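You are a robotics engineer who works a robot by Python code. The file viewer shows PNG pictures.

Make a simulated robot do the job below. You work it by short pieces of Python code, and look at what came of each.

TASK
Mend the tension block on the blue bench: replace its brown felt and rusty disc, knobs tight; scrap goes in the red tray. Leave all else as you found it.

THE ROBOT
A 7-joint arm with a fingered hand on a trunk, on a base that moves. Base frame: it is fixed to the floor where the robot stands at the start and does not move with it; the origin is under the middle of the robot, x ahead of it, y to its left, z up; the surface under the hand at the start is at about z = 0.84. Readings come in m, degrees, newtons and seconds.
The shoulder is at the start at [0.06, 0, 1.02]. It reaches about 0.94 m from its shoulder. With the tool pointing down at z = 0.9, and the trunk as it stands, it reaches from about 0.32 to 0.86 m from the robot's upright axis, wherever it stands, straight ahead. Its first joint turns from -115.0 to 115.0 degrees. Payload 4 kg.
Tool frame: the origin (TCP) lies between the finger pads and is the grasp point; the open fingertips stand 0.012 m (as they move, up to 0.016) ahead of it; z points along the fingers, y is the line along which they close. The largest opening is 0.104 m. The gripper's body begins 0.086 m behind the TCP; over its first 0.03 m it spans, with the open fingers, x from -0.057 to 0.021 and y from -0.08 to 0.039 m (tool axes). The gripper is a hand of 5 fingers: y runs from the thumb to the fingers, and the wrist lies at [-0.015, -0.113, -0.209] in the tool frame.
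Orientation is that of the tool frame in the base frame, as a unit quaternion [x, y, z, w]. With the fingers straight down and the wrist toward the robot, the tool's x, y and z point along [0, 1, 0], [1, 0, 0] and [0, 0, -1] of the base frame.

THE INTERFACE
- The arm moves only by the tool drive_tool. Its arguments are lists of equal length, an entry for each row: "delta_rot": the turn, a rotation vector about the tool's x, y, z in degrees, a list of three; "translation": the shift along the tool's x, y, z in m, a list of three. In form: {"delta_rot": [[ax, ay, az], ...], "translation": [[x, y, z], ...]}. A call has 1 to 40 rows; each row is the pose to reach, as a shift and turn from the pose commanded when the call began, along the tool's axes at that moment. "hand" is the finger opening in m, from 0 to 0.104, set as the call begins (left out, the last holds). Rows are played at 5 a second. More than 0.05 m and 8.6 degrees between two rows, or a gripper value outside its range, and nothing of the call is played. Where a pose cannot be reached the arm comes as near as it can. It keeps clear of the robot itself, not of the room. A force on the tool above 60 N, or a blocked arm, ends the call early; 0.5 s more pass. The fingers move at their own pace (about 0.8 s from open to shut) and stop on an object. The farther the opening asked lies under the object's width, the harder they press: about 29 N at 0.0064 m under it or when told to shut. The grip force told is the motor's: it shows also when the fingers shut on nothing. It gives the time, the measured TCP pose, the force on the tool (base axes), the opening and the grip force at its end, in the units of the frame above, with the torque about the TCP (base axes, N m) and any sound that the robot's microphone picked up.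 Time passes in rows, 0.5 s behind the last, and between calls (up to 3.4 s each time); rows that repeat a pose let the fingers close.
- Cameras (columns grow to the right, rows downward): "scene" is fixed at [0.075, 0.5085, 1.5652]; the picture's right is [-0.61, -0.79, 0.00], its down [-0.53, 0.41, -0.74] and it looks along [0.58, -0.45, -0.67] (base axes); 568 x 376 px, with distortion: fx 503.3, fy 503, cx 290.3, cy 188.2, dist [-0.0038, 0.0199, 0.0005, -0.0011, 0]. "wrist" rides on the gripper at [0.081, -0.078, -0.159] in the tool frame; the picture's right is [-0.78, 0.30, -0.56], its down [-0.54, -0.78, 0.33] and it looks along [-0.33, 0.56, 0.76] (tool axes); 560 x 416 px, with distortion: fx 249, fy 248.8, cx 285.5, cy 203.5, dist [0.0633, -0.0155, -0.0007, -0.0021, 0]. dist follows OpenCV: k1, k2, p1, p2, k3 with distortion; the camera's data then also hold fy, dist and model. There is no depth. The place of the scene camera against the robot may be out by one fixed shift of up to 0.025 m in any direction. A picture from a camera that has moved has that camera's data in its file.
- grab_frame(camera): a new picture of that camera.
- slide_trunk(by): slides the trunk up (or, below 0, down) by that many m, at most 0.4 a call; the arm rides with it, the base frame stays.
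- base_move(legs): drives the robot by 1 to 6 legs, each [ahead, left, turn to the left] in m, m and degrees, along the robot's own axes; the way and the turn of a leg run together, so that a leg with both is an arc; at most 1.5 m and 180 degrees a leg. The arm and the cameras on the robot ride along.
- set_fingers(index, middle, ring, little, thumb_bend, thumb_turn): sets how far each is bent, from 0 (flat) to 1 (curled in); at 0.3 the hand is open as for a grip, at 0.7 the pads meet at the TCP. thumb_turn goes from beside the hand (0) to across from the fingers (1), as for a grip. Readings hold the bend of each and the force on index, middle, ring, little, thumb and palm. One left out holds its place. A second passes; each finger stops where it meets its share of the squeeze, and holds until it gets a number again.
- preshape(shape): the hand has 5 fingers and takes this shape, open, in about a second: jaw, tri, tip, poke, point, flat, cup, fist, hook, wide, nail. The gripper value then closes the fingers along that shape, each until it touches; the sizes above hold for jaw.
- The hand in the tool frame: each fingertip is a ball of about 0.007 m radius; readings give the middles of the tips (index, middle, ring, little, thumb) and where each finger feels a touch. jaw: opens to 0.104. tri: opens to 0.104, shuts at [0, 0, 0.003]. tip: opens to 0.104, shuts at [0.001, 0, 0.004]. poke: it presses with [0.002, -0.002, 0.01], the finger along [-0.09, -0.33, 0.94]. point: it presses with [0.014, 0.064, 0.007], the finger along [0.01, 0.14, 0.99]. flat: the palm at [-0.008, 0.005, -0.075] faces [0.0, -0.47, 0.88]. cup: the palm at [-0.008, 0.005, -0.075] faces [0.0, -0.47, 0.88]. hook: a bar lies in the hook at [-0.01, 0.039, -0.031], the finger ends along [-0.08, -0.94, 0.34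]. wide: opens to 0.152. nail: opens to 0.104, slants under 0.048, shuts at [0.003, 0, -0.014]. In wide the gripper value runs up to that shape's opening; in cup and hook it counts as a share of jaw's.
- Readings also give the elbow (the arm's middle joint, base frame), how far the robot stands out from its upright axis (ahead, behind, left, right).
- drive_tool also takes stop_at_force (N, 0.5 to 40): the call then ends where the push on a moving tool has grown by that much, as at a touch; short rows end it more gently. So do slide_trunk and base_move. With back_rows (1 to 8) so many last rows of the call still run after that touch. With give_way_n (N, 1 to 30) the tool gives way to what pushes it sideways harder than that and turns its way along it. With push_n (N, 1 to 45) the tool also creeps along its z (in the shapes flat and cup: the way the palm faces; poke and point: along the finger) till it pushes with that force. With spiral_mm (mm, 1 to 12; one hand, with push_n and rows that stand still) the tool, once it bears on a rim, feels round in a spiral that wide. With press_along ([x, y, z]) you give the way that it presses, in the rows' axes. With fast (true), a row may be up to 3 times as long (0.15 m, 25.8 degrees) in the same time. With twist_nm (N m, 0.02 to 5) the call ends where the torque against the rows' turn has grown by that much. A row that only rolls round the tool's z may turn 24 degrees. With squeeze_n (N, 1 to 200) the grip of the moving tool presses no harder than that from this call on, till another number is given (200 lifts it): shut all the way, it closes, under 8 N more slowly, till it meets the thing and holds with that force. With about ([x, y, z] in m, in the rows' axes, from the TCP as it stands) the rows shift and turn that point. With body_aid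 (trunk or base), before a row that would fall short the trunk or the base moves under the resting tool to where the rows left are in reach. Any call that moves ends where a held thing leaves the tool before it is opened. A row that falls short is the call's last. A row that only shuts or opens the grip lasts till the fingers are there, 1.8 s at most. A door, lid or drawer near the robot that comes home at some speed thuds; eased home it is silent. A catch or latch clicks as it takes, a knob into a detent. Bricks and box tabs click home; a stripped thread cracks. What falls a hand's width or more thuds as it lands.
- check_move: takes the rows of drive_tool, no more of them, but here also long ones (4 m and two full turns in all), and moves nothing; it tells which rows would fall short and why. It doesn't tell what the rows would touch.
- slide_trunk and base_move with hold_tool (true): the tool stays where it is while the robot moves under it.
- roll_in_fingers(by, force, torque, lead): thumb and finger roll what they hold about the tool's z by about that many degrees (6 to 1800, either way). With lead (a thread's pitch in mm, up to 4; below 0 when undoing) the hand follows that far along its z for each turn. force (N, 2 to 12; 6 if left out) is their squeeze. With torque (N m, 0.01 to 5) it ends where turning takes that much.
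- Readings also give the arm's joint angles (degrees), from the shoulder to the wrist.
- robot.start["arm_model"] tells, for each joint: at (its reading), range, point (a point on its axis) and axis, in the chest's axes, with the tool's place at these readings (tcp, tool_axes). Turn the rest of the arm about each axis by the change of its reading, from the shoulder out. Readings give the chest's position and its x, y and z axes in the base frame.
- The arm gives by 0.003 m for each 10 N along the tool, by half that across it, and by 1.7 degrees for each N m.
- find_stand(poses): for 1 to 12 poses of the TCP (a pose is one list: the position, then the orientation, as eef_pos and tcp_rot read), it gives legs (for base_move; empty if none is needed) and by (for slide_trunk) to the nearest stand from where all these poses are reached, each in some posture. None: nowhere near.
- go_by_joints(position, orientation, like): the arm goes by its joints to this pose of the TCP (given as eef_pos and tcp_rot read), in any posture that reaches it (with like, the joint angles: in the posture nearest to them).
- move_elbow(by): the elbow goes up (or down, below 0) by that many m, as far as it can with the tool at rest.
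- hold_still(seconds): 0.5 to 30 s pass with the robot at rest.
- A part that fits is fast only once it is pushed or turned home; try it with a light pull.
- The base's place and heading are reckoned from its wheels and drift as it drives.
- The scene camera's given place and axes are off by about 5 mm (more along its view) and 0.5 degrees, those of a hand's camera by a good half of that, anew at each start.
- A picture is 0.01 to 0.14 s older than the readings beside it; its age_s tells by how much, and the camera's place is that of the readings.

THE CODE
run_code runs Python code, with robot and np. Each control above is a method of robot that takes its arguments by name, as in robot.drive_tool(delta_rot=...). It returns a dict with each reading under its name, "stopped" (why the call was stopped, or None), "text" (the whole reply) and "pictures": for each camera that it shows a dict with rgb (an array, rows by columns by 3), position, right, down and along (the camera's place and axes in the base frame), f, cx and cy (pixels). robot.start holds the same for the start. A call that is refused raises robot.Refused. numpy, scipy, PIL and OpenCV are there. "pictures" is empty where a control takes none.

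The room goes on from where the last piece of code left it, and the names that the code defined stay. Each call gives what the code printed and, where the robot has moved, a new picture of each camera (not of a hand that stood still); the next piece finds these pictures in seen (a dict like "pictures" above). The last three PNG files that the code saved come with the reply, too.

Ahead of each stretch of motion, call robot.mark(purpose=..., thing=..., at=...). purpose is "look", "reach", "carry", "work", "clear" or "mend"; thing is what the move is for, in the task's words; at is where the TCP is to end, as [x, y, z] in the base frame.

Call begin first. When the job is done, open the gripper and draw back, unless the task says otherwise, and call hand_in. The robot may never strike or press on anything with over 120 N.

Request:
begin()

```text
The code runs in /workdir/runs/start0.
time_s: 0.0
eef_pos: [0.454, -0.1572, 1.0818]
tcp_rot: [0.707, 0.707, 0.001, 0.0]
contact_force: [-0.3, -1.0, -1.5]
torque: [0.03, 0.06, 0.0]
width: 0.1037
grasp_force: 0.2
shape: jaw
bend: [0.3, 0.3, 0.3, 0.3, 0.3, 0.97]
finger forces: [0.0, 0.0, 0.0, 0.1, 0.1, 0.0]
fingertips: [[0.0058, 0.058, 0.003], [-0.0107, 0.0598, 0.0041], [-0.0279, 0.0589, 0.0001], [-0.0424, 0.0569, -0.0185], [0.0002, -0.0595, 0.0021]]
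joint angles: [112.2, 31.6, 106.7, 105.1, -30.1, 48.6, -0.4]
elbow: [-0.007, -0.1696, 1.3177]
trunk travel left (down, up): [-0.6, 0.39]
robot x, y, heading: [-0.0011, 0.0012, 0.1]
stands out: [0.53, 0.276, 0.276, 0.276]
chest position: [0.0008, 0.0001, 1.0201]
chest axes: [[1.0, 0.0, -0.0005], [0.0, 1.0, 0.0002], [0.0005, -0.0002, 1.0]]
at 0 s; pictures: scene, wrist
```

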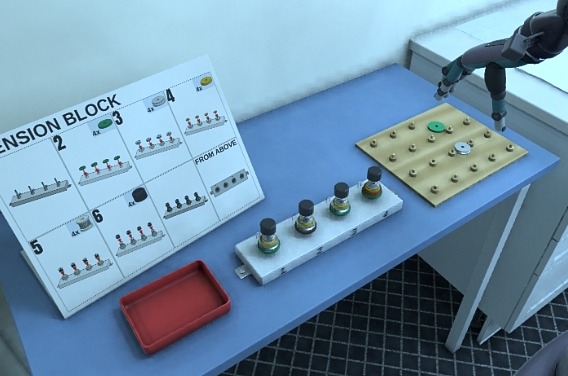

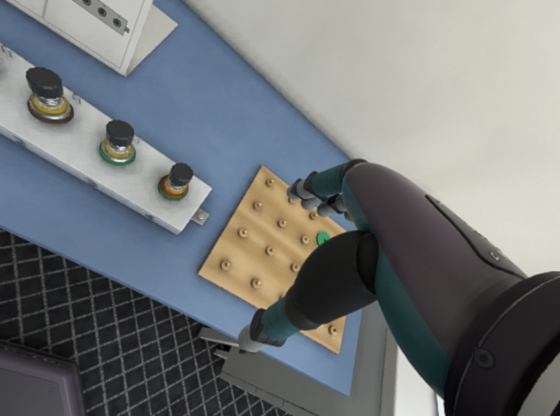

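```python
from PIL import Image
import cv2, json
st=robot.start
print(st.keys())
for k,v in st.items():
    if k not in('pictures','text'): print(k, v)
for c,p in st['pictures'].items():
    print(c,{k:(v if k!='rgb' else v.shape) for k,v in p.items()})
def crop(rgb,box,s,name):
    im=Image.fromarray(rgb).crop(box); im=im.resize((im.width*s,im.height*s),Image.LANCZOS); im.save(name)
S=st['pictures']['scene']['rgb']; W=st['pictures']['wrist']['rgb']
crop(S,(0,50,280,325),4,'a.png')
crop(S,(220,150,420,295),6,'b.png')
crop(W,(0,40,240,250),5,'c.png')
```

```text
dict_keys(['stopped', 'text', 'time_s', 'eef_pos', 'tcp_rot', 'contact_force', 'torque', 'width', 'grasp_force', 'shape', 'bend', 'finger forces', 'fingertips', 'joint angles', 'elbow', 'trunk travel left (down, up)', 'robot x, y, heading', 'stands out', 'chest position', 'chest axes', 'pictures', 'arm_model'])
stopped None
time_s 0.0
eef_pos [0.454, -0.1572, 1.0818]
tcp_rot [0.707, 0.707, 0.001, 0.0]
contact_force [-0.3, -1.0, -1.5]
torque [0.03, 0.06, 0.0]
width 0.1037
grasp_force 0.2
shape jaw
bend [0.3, 0.3, 0.3, 0.3, 0.3, 0.97]
finger forces [0.0, 0.0, 0.0, 0.1, 0.1, 0.0]
fingertips [[0.0058, 0.058, 0.003], [-0.0107, 0.0598, 0.0041], [-0.0279, 0.0589, 0.0001], [-0.0424, 0.0569, -0.0185], [0.0002, -0.0595, 0.0021]]
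joint angles [112.2, 31.6, 106.7, 105.1, -30.1, 48.6, -0.4]
elbow [-0.007, -0.1696, 1.3177]
trunk travel left (down, up) [-0.6, 0.39]
robot x, y, heading [-0.0011, 0.0012, 0.1]
stands out [0.53, 0.276, 0.276, 0.276]
chest position [0.0008, 0.0001, 1.0201]
chest axes [[1.0, 0.0, -0.0005], [0.0, 1.0, 0.0002], [0.0005, -0.0002, 1.0]]
arm_model {'at': [112.2, 31.62, 106.65, 105.13, -30.08, 48.58, -0.36], 'range': [[-112.0, 112.0], [-18.0, 155.0], [-147.0, 147.0], [2.0, 152.0], [-164.0, 164.0], [-115.0, 115.0], [-172.0, 172.0]], 'point': [[0.0596, 0.0002, -0.0999], [0.0595, 0.0002, 0.0001], [0.0387, -0.0507, 0.0896], [-0.01, -0.1696, 0.2982], [0.1017, -0.1701, 0.2896], [0.339, -0.1712, 0.2713], [0.3811, -0.1713, 0.2154]], 'axis': [[0.0005, -0.0002, -1.0], [0.9259, -0.3779, 0.0005], [-0.1985, -0.4852, 0.8516], [0.0428, 0.8638, 0.5021], [0.997, -0.0047, -0.0768], [0.0049, 1.0, 0.0027], [0.602, -0.0008, -0.7985]], 'slides': [False, False, False, False, False, False, False], 'tcp': [0.4525, -0.1564, 0.0621], 'tool_axes': [[-0.0001, 1.0, -0.0011], [1.0, 0.0001, 0.0003], [0.0003, -0.0011, -1.0]]}
scene {'position': array([0.075 , 0.5085, 1.5652]), 'right': array([-0.6127, -0.7903,  0.    ]), 'down': array([-0.5317,  0.4122, -0.7399]), 'along': array([ 0.5847, -0.4533, -0.6728]), 'f': 503.3, 'cx': 290.3, 'cy': 188.2, 'fy': 503.0, 'dist': array([-0.0038,  0.0199,  0.0005, -0.0011,  0.    ]), 'model': 'radial', 'age_s': 0.063, 'rgb': (376, 568, 3)}
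wrist {'position': array([ 0.3751, -0.0761,  1.2418]), 'right': array([ 0.2942, -0.7767,  0.557 ]), 'down': array([-0.7777, -0.5333, -0.3329]), 'along': array([ 0.5555, -0.3352, -0.7609]), 'f': 249.0, 'cx': 285.5, 'cy': 203.5, 'fy': 248.8, 'dist': array([ 0.0633, -0.0155, -0.0007, -0.0021,  0.    ]), 'model': 'radial', 'age_s': 0.03, 'rgb': (416, 560, 3)}
at 0 s; pictures: a.png, b.png, c.png
```

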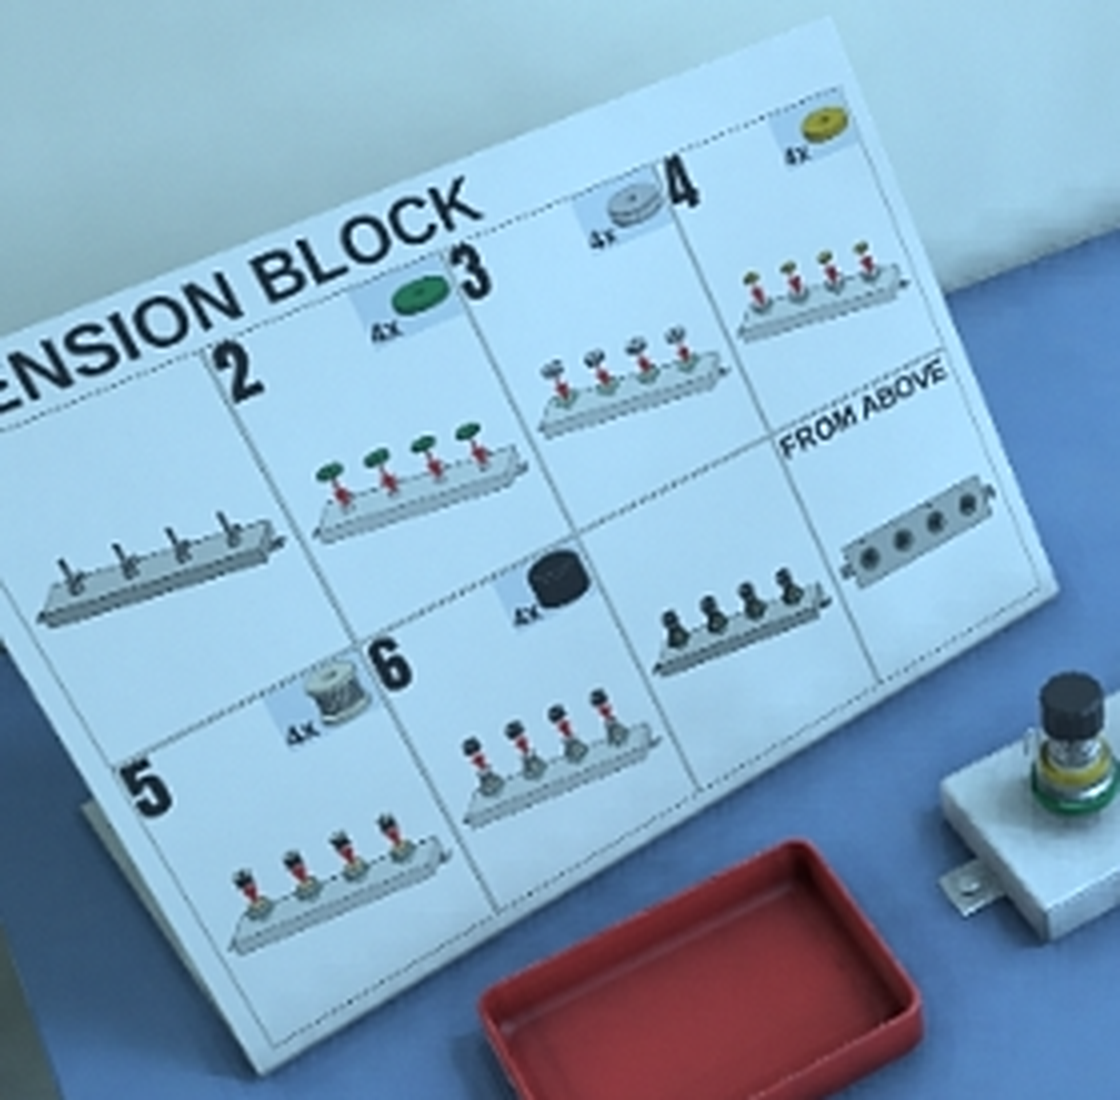

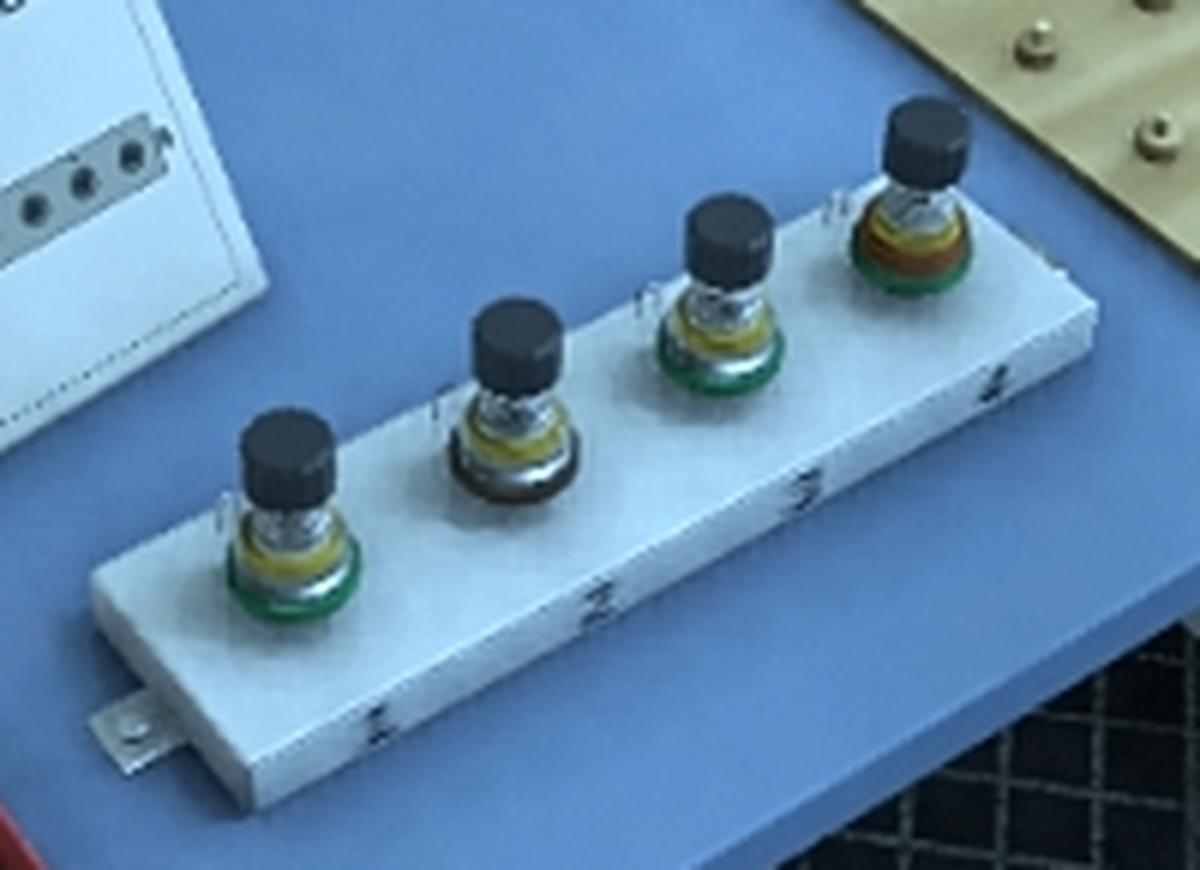

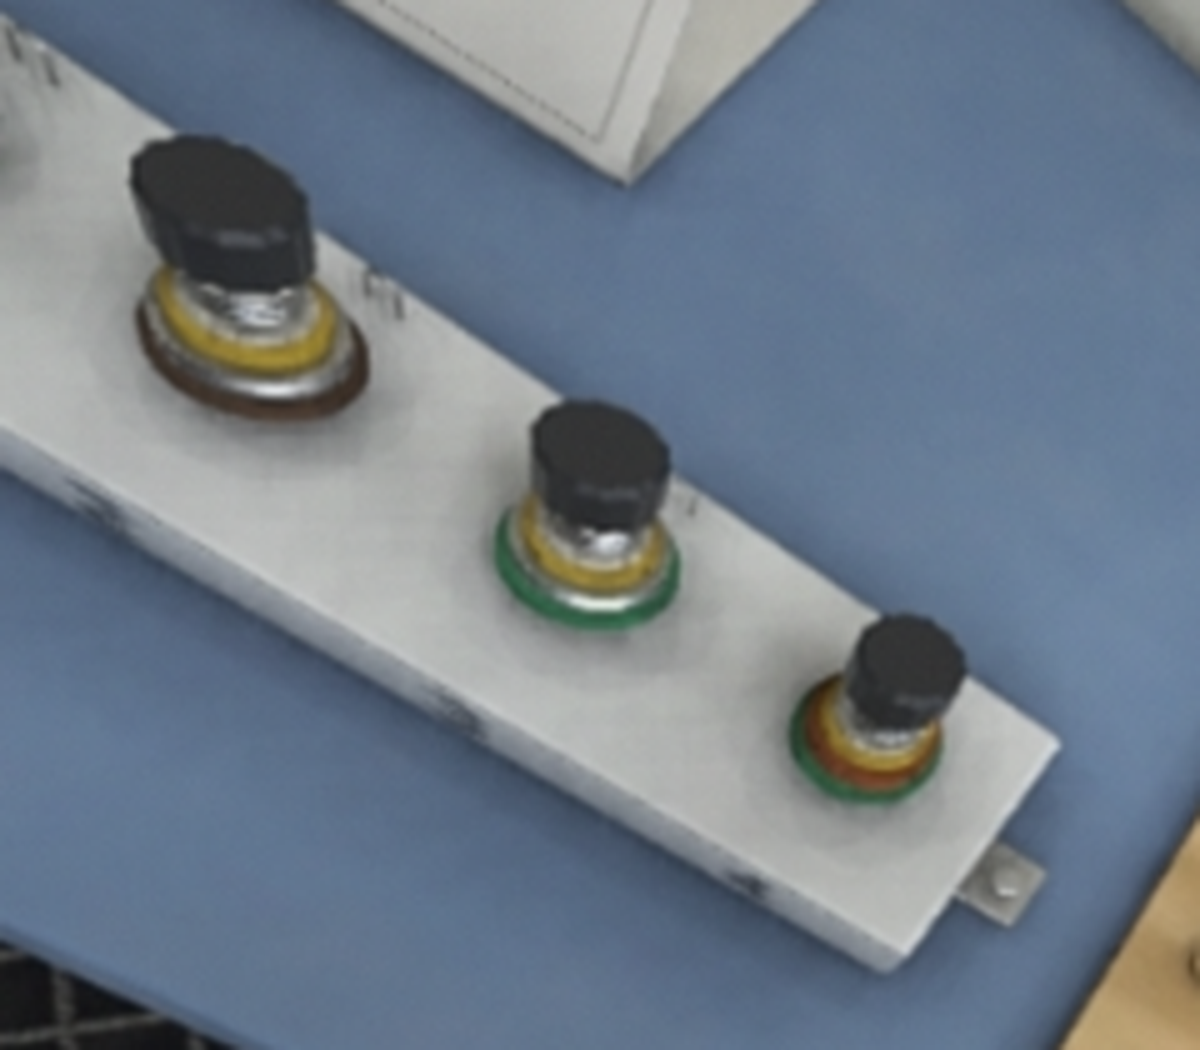

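```python
crop(S,(345,90,540,215),6,'a.png')
crop(W,(185,150,365,360),5,'b.png')
crop(S,(90,245,250,370),6,'c.png')
```

```text
at 0 s; pictures: a.png, b.png, c.png
```

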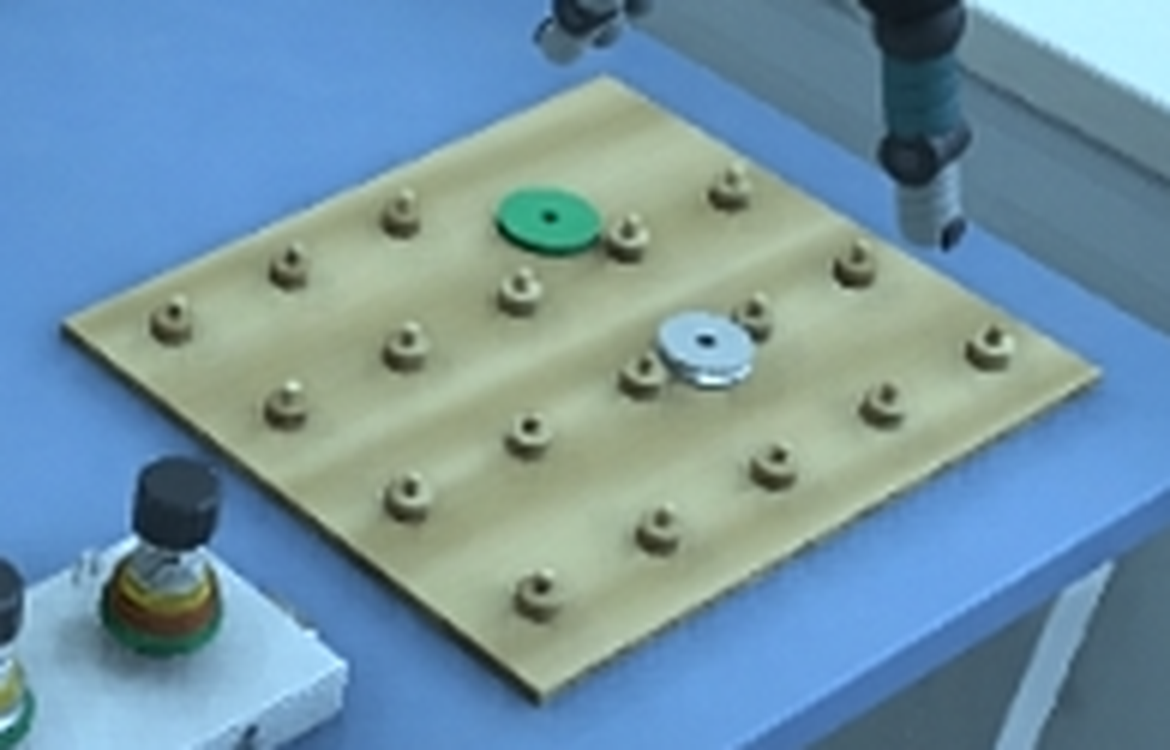

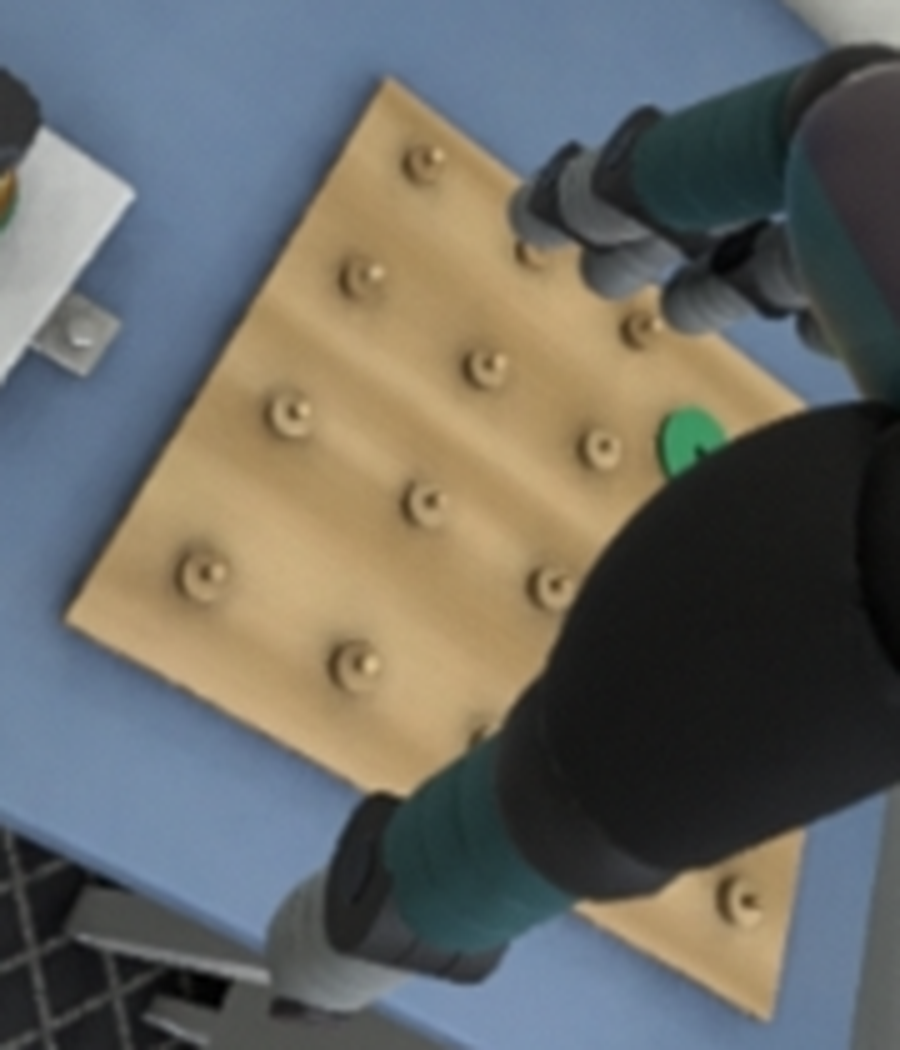

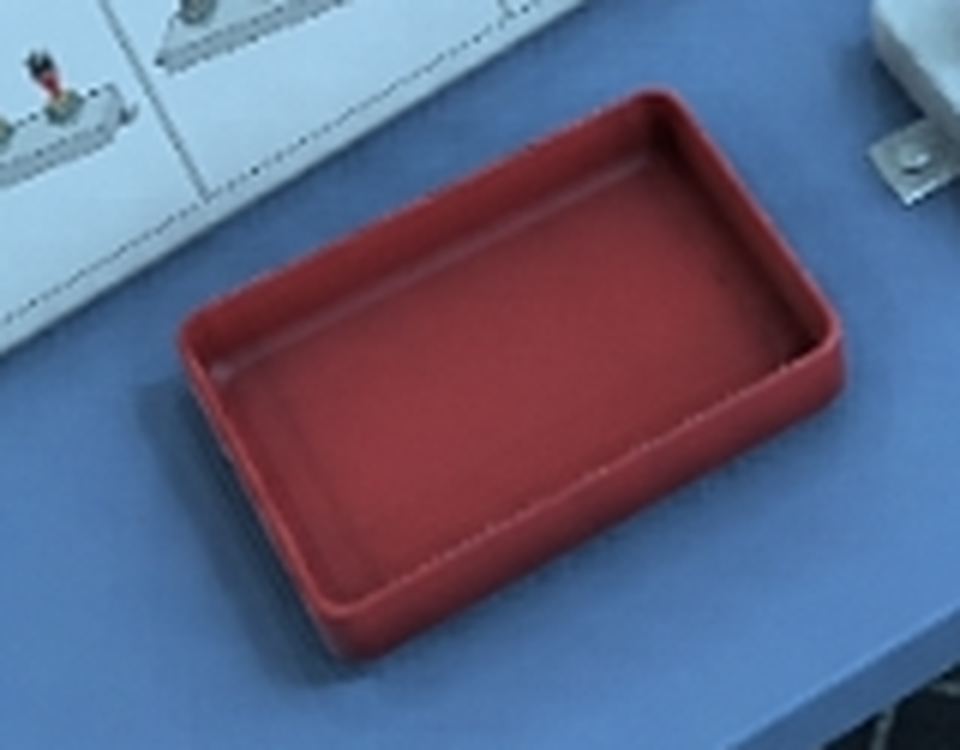

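```python
from scipy.spatial.transform import Rotation as Rot
from scipy.optimize import least_squares
np.set_printoptions(precision=4,suppress=True,linewidth=160)
def Kof(p): return np.array([[p['f'],0,p['cx']],[0,p['fy'],p['cy']],[0,0,1.]])
def Rof(p):
    M=np.array([p['right'],p['down'],p['along']]); u,s,vt=np.linalg.svd(M); return u@vt
def ray(p,uv):
    n=cv2.undistortPoints(np.array([[uv]],float),Kof(p),np.array(p['dist']))[0,0]
    d=Rof(p).T@np.array([n[0],n[1],1]); return np.array(p['position']),d/np.linalg.norm(d)
def proj(p,X):
    X=np.atleast_2d(X); c=(X-p['position'])@Rof(p).T
    uv,_=cv2.projectPoints(c.reshape(-1,1,3),np.zeros(3),np.zeros(3),Kof(p),np.array(p['dist']))
    return uv.reshape(-1,2)
def onz(p,uv,z):
    o,d=ray(p,uv); return o+d*(z-o[2])/d[2]
def tri(obs):
    A=np.zeros((3,3));b=np.zeros(3);rs=[]
    for p,uv in obs:
        o,d=ray(p,uv);M=np.eye(3)-np.outer(d,d);A+=M;b+=M@o;rs.append((o,M))
    X=np.linalg.solve(A,b); return X,[round(float(np.linalg.norm(M@(X-o))),4) for o,M in rs]
S0=st['pictures']['scene'];W0=st['pictures']['wrist']
def c2(box,s,x,y): return (box[0]+(x+.5)/s-.5, box[1]+(y+.5)/s-.5)
sb=lambda x,y:c2((220,150),6,x,y); wc=lambda x,y:c2((0,40),5,x,y)
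sa=lambda x,y:c2((345,90),6,x,y); wb=lambda x,y:c2((185,150),5,x,y)
pts={'k2':(sb(517,328),wc(218,185)),'k3':(sb(730,224),wc(600,445)),'k4':(sb(927,127),wc(910,660)),
'blockFR':(sb(1097,305),wc(900,955)),
'bFL':(sa(540,695),wb(68,618)),'bBL':(sa(63,325),wb(388,77)),'bFR':(sa(1102,372),wb(770,1020)),
'p00':(sa(541,575),wb(213,572)),'p10':(sa(411,477),wb(303,412)),'p20':(sa(290,388),wb(376,270)),'p30':(sa(176,305),wb(436,157)),
'p01':(sa(661,512),wb(369,664)),'p04':(sa(993,330),wb(752,905)),'green':(sa(549,217),wb(700,452))}
for k,(a,b) in pts.items(): print(k,*tri([(S0,a),(W0,b)]))
print('k1',onz(S0,sb(287,440),0.92))
for n,uv in [('tray',(175,307)),('silver',sa(706,341))]: print(n,onz(S0,uv,0.85))
```

```text
k2 [0.5572 0.0962 0.945 ] [0.0053, 0.0053]
k3 [0.5512 0.0179 0.9476] [0.005, 0.005]
k4 [ 0.5444 -0.0591  0.9508] [0.0052, 0.0052]
blockFR [ 0.4975 -0.098   0.8892] [0.0032, 0.0032]
bFL [ 0.4602 -0.1508  0.8745] [0.0014, 0.0014]
bBL [ 0.699  -0.1646  0.8706] [0.0061, 0.0061]
bFR [ 0.4375 -0.4147  0.8958] [0.0039, 0.0039]
p00 [ 0.4849 -0.1766  0.8948] [0.0028, 0.0028]
p10 [ 0.5445 -0.1815  0.8931] [0.0046, 0.0046]
p20 [ 0.6056 -0.1854  0.8911] [0.0047, 0.0047]
p30 [ 0.6672 -0.1906  0.8869] [0.0063, 0.0063]
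p01 [ 0.4807 -0.2316  0.897 ] [0.0019, 0.0019]
p04 [ 0.461  -0.3748  0.92  ] [0.0019, 0.0019]
green [ 0.6099 -0.3283  0.9018] [0.0045, 0.0045]
k1 [0.5883 0.1618 0.92  ]
tray [0.5809 0.3606 0.85  ]
silver [ 0.5657 -0.3785  0.85  ]
at 0 s; pictures: none, as the robot has not moved
```

```python
def grab(cam,n=6):
    ps=[robot.grab_frame(camera=cam) for i in range(n)]
    ps=[(q['pictures'][cam] if 'pictures' in q else q) for q in ps]
    p=dict(ps[-1]); a=np.array([q['rgb'] for q in ps],float); p['f32']=a.mean(0); p['rgb']=a.mean(0).round().astype(np.uint8); p['noise']=a.std(0).mean()
    return p
S0=grab('scene',10); W0=grab('wrist',10); print(S0['noise'],W0['noise'],W0['position'])
from PIL import ImageDraw
def show(p,box,s,name,marks=None,lines=None,gamma=None):
    a=p['rgb']
    if gamma: a=(255*(a/255.)**gamma).astype(np.uint8)
    im=Image.fromarray(a).crop(box); im=im.resize((im.width*s,im.height*s),Image.BICUBIC); d=ImageDraw.Draw(im)
    f=lambda uv:((uv[0]-box[0]+.5)*s-.5,(uv[1]-box[1]+.5)*s-.5)
    for uv in (marks if marks is not None else []):
        x,y=f(uv); d.line([x-5,y,x+5,y],fill=(255,0,255)); d.line([x,y-5,x,y+5],fill=(255,0,255))
    for L in (lines or []):
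        d.line([f(uv) for uv in L],fill=(255,0,255))
    im.save(name)
Rt=Rot.from_quat(st['tcp_rot']).as_matrix(); tips=np.array(st['eef_pos'])+np.array(st['fingertips'])@Rt.T
print(tips)
show(S0,(410,40,540,170),8,'a.png',proj(S0,tips),gamma=0.7)
show(W0,(220,150,380,370),5,'b.png',proj(W0,tips),gamma=0.7)
show(S0,(410,110,490,170),14,'c.png')
```

```text
0.7007830484268283 4.738776946642297 [ 0.3751 -0.0761  1.2418]
[[ 0.512  -0.1514  1.0789]
 [ 0.5138 -0.1679  1.0778]
 [ 0.5129 -0.1851  1.0817]
 [ 0.5109 -0.1996  1.1003]
 [ 0.3945 -0.157   1.0796]]
at 0 s; pictures: a.png, b.png, c.png
```

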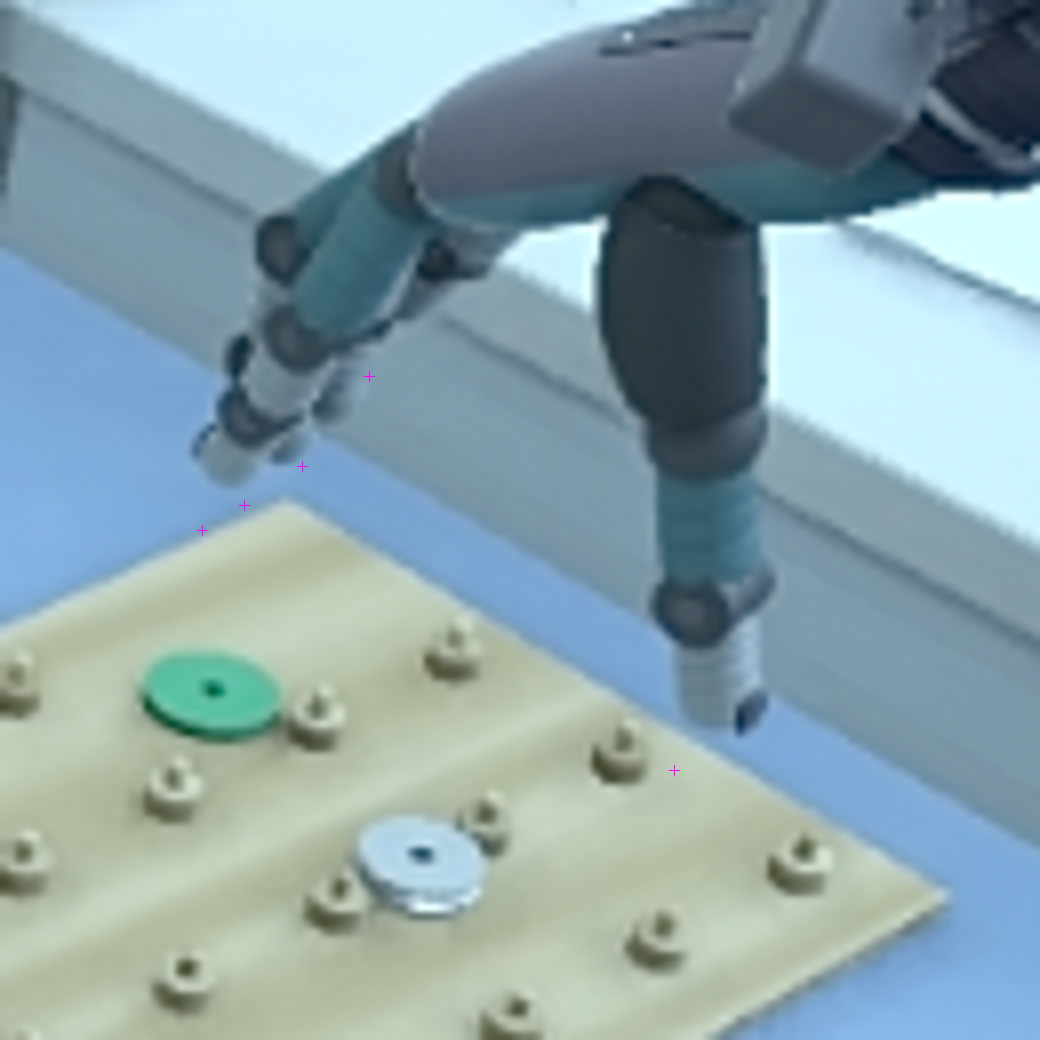

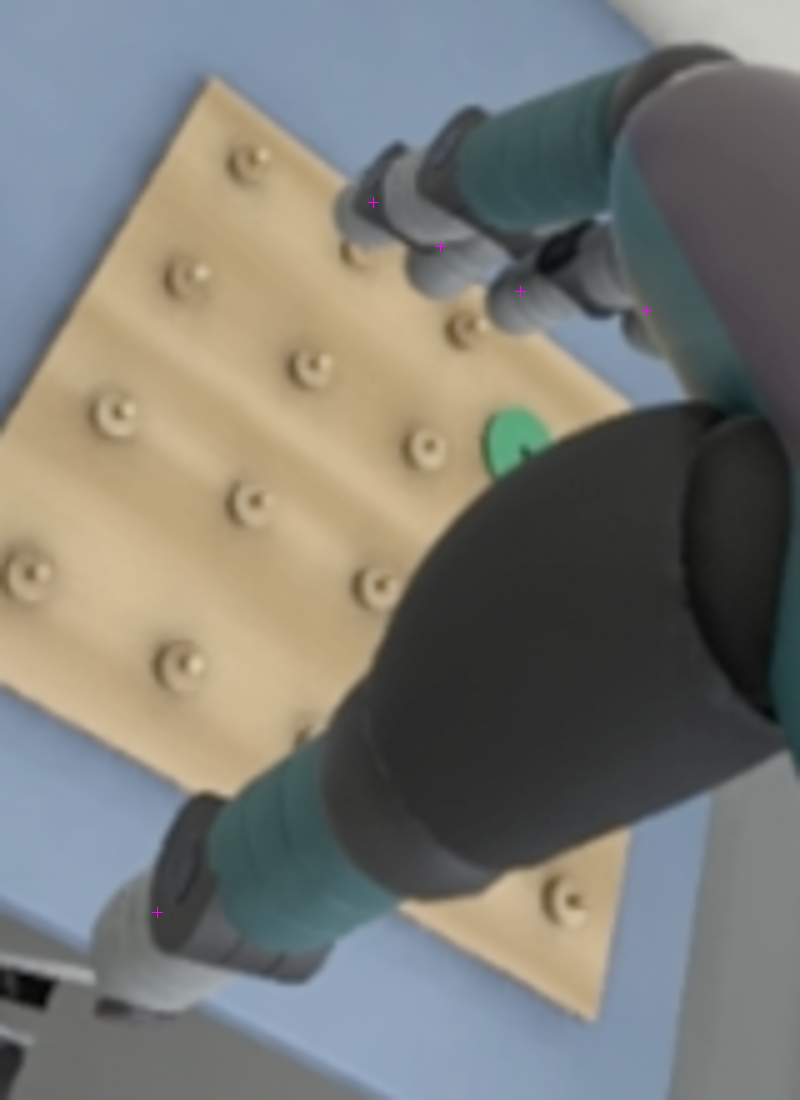

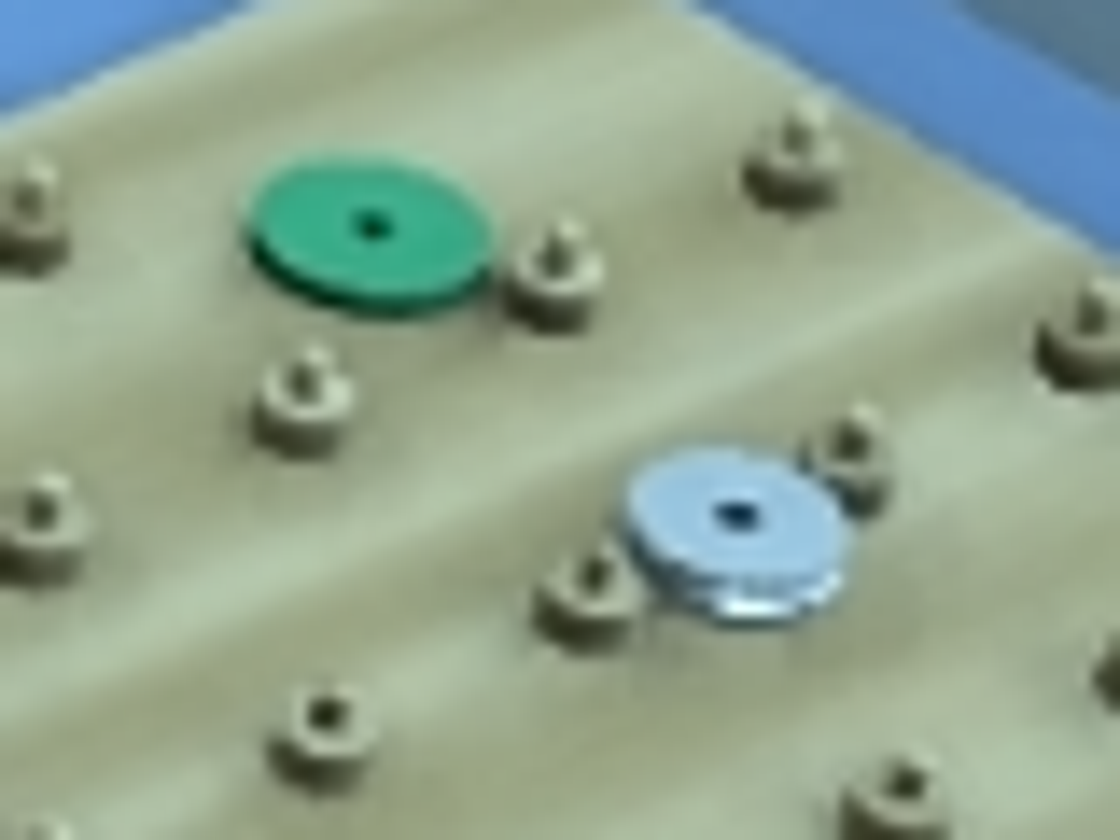

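```python
def adj(p,x):
    q=dict(p); R=Rot.from_rotvec(x[3:6]).as_matrix()
    q['position']=np.array(p['position'])+x[:3]
    for k in('right','down','along'): q[k]=R@np.array(p[k])
    return q
sf=lambda x,y:c2((410,40),8,x,y); wf=lambda x,y:c2((220,150),5,x,y)
names=list(pts)
X0=np.array([tri([(S0,pts[k][0]),(W0,pts[k][1])])[0] for k in names])
def res(x):
    s=adj(S0,x[:6]); w=adj(W0,x[6:12]); X=x[12:].reshape(-1,3); r=[]
    r+=list((proj(s,X)-np.array([pts[k][0] for k in names])).ravel()/0.6)
    r+=list((proj(w,X)-np.array([pts[k][1] for k in names])).ravel()/0.6)
    r+=list((proj(s,tips[[0,4]])-np.array([sf(226,457),sf(718,692)])).ravel()/0.8)
    r+=list((proj(w,tips[[0,1,2]])-np.array([wf(368,213),wf(438,267),wf(518,303)])).ravel()/1.5)
    r+=list(x[:3]/0.015)+list(x[3:6]/0.006)+list(x[6:9]/0.002)+list(x[9:12]/0.004)
    g=lambda k:X[names.index(k)]
    for grp in(['k2','k3','k4'],['bFL','bBL','bFR'],['p00','p10','p20','p30','p01','p04']):
        z=np.array([g(k)[2] for k in grp]); r+=list((z-z.mean())/0.0007)
    return np.array(r)
o=least_squares(res,np.r_[np.zeros(12),X0.ravel()]); print(o.cost,o.x[:12])
for k,X in zip(names,o.x[12:].reshape(-1,3)): print(k,X)
SX=o.x[:6]; S0a=adj(S0,SX)
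```

```text
6.693732026258522 [ 0.0011  0.005  -0.0151  0.0018  0.0003 -0.0022  0.0024  0.0004  0.0001  0.0001 -0.0012  0.001 ]
k2 [0.5617 0.102  0.9319]
k3 [0.5573 0.0219 0.9319]
k4 [ 0.5524 -0.0584  0.9318]
blockFR [ 0.5057 -0.1     0.8645]
bFL [ 0.468  -0.1565  0.8467]
bBL [ 0.7137 -0.1695  0.8469]
bFR [ 0.4521 -0.458   0.8468]
p00 [ 0.4956 -0.1863  0.8627]
p10 [ 0.5578 -0.1909  0.8627]
p20 [ 0.6209 -0.194   0.8627]
p30 [ 0.6818 -0.1971  0.8627]
p01 [ 0.4926 -0.2469  0.8626]
p04 [ 0.4816 -0.4258  0.8628]
green [ 0.6386 -0.3615  0.856 ]
at 0 s; pictures: none, as the robot has not moved
```

```python
RD=np.array([[0,1,0],[1,0,0],[0,0,-1.]]).T
def Ryaw(a): return Rot.from_euler('z',a,degrees=True).as_matrix()@RD
cmd={'p':np.array(st['eef_pos']),'R':Rot.from_quat(st['tcp_rot']).as_matrix()}
last=st; LOG=[]
def rep(r,full=False):
    global last; last=r; LOG.append({k:v for k,v in r.items() if k!='pictures'})
    R=Rot.from_quat(r['tcp_rot']).as_matrix()
    print('t',r['time_s'],'stop:',r['stopped'],'pos',r['eef_pos'],'d_cmd(mm)',np.round((np.array(r['eef_pos'])-cmd['p'])*1e3,1),'rot_err',np.round(Rot.from_matrix(R@cmd['R'].T).as_rotvec(degrees=True),2),'F',r['contact_force'],'T',r['torque'],'w',r['width'],'g',r['grasp_force'])
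    print('   ff',r['finger forces'],'idx',r['fingertips'][0],'th',r['fingertips'][4],{k:r[k] for k in r if k not in st and k not in('pictures',)})
    if full: print(r['text'])
    return r
def rows_for(P,Rs=None):
    tr=[list(map(float,cmd['R'].T@(np.array(p)-cmd['p']))) for p in P]
    Rs=Rs or [cmd['R']]*len(P)
    dr=[list(map(float,Rot.from_matrix(cmd['R'].T@R).as_rotvec(degrees=True))) for R in Rs]
    return dict(delta_rot=dr,translation=tr)
def drive(P,Rs=None,full=False,**kw):
    r=robot.drive_tool(**rows_for(P,Rs),**kw)
    cmd['p']=np.array(P[-1],float)
    if Rs: cmd['R']=Rs[-1]
    return rep(r,full or bool(r['stopped']))
def path(way,step=0.03,rad=0.02,R1=None,nmin=2):
    # smooth, eased path through waypoints (corners rounded)
    W=[cmd['p']]+[np.array(w,float) for w in way]; pts_=[W[0]]
    for i in range(1,len(W)-1):
        a,b,c=W[i-1],W[i],W[i+1]; r1=min(rad,np.linalg.norm(b-a)*0.5); r2=min(rad,np.linalg.norm(c-b)*0.5)
        p0=b+(a-b)/np.linalg.norm(a-b)*r1; p2=b+(c-b)/np.linalg.norm(c-b)*r2
        pts_+=[(1-t)**2*p0+2*t*(1-t)*b+t*t*p2 for t in np.linspace(0,1,9)]
    pts_.append(W[-1]); pts_=np.array(pts_); s=np.r_[0,np.cumsum(np.linalg.norm(np.diff(pts_,axis=0),axis=1))]
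    n=max(nmin,int(np.ceil(s[-1]/step*1.5)))
    rv=None
    if R1 is not None:
        rv=Rot.from_matrix(cmd['R'].T@R1).as_rotvec(); n=max(n,int(np.ceil(np.degrees(np.linalg.norm(rv))/8.0*1.5)))
    t=np.arange(1,n+1)/n; u=t*t*(3-2*t)
    P=[np.array([np.interp(x*s[-1],s,pts_[:,k]) for k in range(3)]) for x in u]
    Rs=None if rv is None else [cmd['R']@Rot.from_rotvec(rv*x).as_matrix() for x in u]
    return P,Rs
def go(way,step=0.03,rad=0.02,R1=None,nmin=2,**kw):
    P,Rs=path(way,step,rad,R1,nmin); return drive(P,Rs,**kw)
print(robot.check_move(**rows_for([[0.5524,-0.0584,0.97],[0.5524,-0.0584,0.875],[0.5617,0.102,0.875],[0.58,0.35,0.88],[0.64,-0.36,0.86],[0.4956,-0.1863,0.86]],[RD]*6))['text'])
robot.mark(purpose='reach',thing='knob of post 4',at=[0.5524,-0.0584,0.927])
r=rep(robot.preshape(shape='tip'),True)
r=go([[0.5524,-0.0594,0.975]],R1=RD,hand=0.05,full=True)
W1=grab('wrist'); S1=grab('scene')
show(W1,(180,130,380,330),5,'a.png',proj(W1,[[0.5524,-0.0584,0.9318]]))
```

```text
every row is in reach
fingertips at the last pose, as now bent (base frame): [[0.552, -0.18, 0.857], [0.553, -0.197, 0.856], [0.553, -0.214, 0.86], [0.551, -0.229, 0.879], [0.435, -0.186, 0.858]]
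t 0.9 stop: None pos [0.4539, -0.1572, 1.0818] d_cmd(mm) [-0.1  0.   0. ] rot_err [0. 0. 0.] F [-0.8, -0.1, 1.2] T [0.02, -0.03, 0.0] w 0.1031 g 0.0
   ff [0.0, 0.1, 0.1, 0.0, 0.0, 0.1] idx [0.0006, 0.0582, 0.0027] th [0.0002, -0.0595, 0.0021] {}
time_s: 0.9
eef_pos: [0.4539, -0.1572, 1.0818]
tcp_rot: [0.707, 0.707, 0.001, 0.0]
contact_force: [-0.8, -0.1, 1.2]
torque: [0.02, -0.03, 0.0]
width: 0.1031
grasp_force: 0.0
shape: tip
bend: [0.31, 0.9, 0.92, 0.92, 0.3, 0.97]
finger forces: [0.0, 0.1, 0.1, 0.0, 0.0, 0.1]
fingertips: [[0.0006, 0.0582, 0.0027], [-0.0087, -0.0038, -0.0423], [-0.0248, -0.0071, -0.0501], [-0.0362, -0.009, -0.0564], [0.0002, -0.0595, 0.0021]]
joint angles: [112.2, 31.6, 106.7, 105.1, -30.1, 48.6, -0.3]
elbow: [-0.007, -0.1696, 1.3177]
trunk travel left (down, up): [-0.6, 0.39]
robot x, y, heading: [-0.0011, 0.0012, 0.1]
stands out: [0.521, 0.276, 0.276, 0.276]
chest position: [0.0008, 0.0001, 1.0201]
chest axes: [[1.0, 0.0, -0.0005], [0.0, 1.0, 0.0002], [0.0005, -0.0002, 1.0]]
t 4.0 stop: None pos [0.5517, -0.0595, 0.9749] d_cmd(mm) [-0.7 -0.1 -0.1] rot_err [0.08 0.08 0.  ] F [0.2, 0.4, 0.4] T [0.0, 0.01, 0.01] w 0.0493 g 0.0
   ff [0.0, 0.1, 0.0, 0.0, 0.0, 0.0] idx [-0.0001, 0.0318, 0.0034] th [-0.0004, -0.0329, 0.0027] {"joints allow a turn about the tool's z of": [180.0, -150.0]}
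time_s: 4.0
eef_pos: [0.5517, -0.0595, 0.9749]
tcp_rot: [0.707, 0.707, 0.0, -0.001]
contact_force: [0.2, 0.4, 0.4]
torque: [0.0, 0.01, 0.01]
width: 0.0493
grasp_force: 0.0
shape: tip
bend: [0.5, 0.93, 0.95, 0.96, 0.52, 1.0]
finger forces: [0.0, 0.1, 0.0, 0.0, 0.0, 0.0]
fingertips: [[-0.0001, 0.0318, 0.0034], [-0.0094, -0.0046, -0.0474], [-0.0246, -0.0069, -0.0553], [-0.0358, -0.0073, -0.0606], [-0.0004, -0.0329, 0.0027]]
joint angles: [65.1, 27.2, 67.9, 106.5, -43.4, 30.0, 23.8]
elbow: [0.1296, -0.1443, 1.3282]
joints allow a turn about the tool's z of: [180.0, -150.0]
trunk travel left (down, up): [-0.6, 0.39]
robot x, y, heading: [-0.0011, 0.0012, 0.1]
stands out: [0.605, 0.276, 0.276, 0.276]
chest position: [0.0027, 0.0009, 1.0203]
chest axes: [[1.0, 0.0, -0.0011], [0.0, 1.0, 0.0], [0.0011, 0.0, 1.0]]
at 4 s; pictures: scene, wrist, a.png
```

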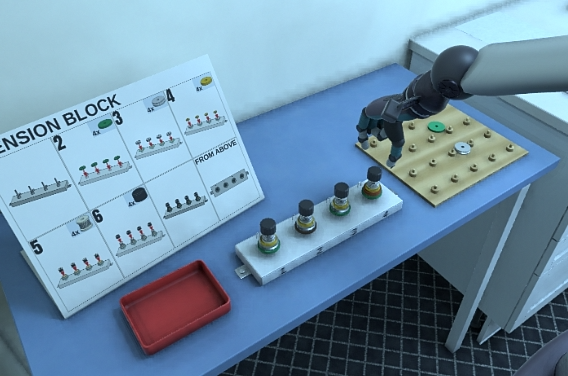

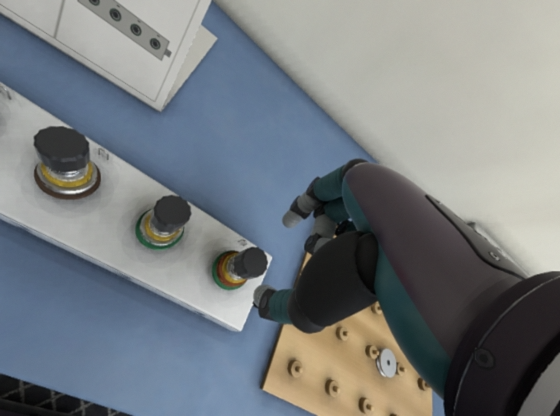

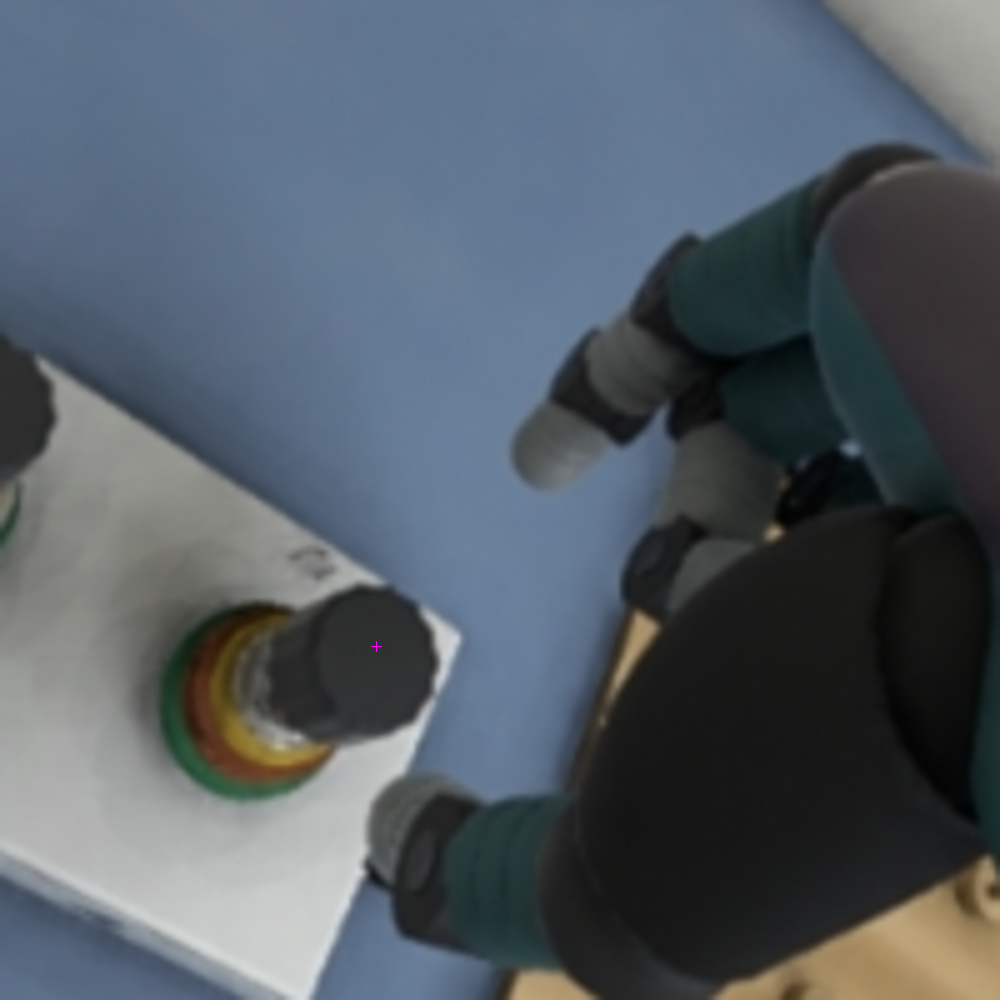

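```python
show(W1,(200,230,285,305),13,'a.png',gamma=0.7)
show(W1,(25,115,205,260),7,'b.png',gamma=0.7)
show(W1,(255,295,445,416),6,'c.png')
print(W1['position'],W1['right'],W1['down'],W1['along'])
```

```text
[0.4745 0.0222 1.1352] [ 0.2969 -0.7759  0.5568] [-0.7772 -0.5351 -0.3312] [ 0.5549 -0.3343 -0.7618]
at 4 s; pictures: a.png, b.png, c.png
```

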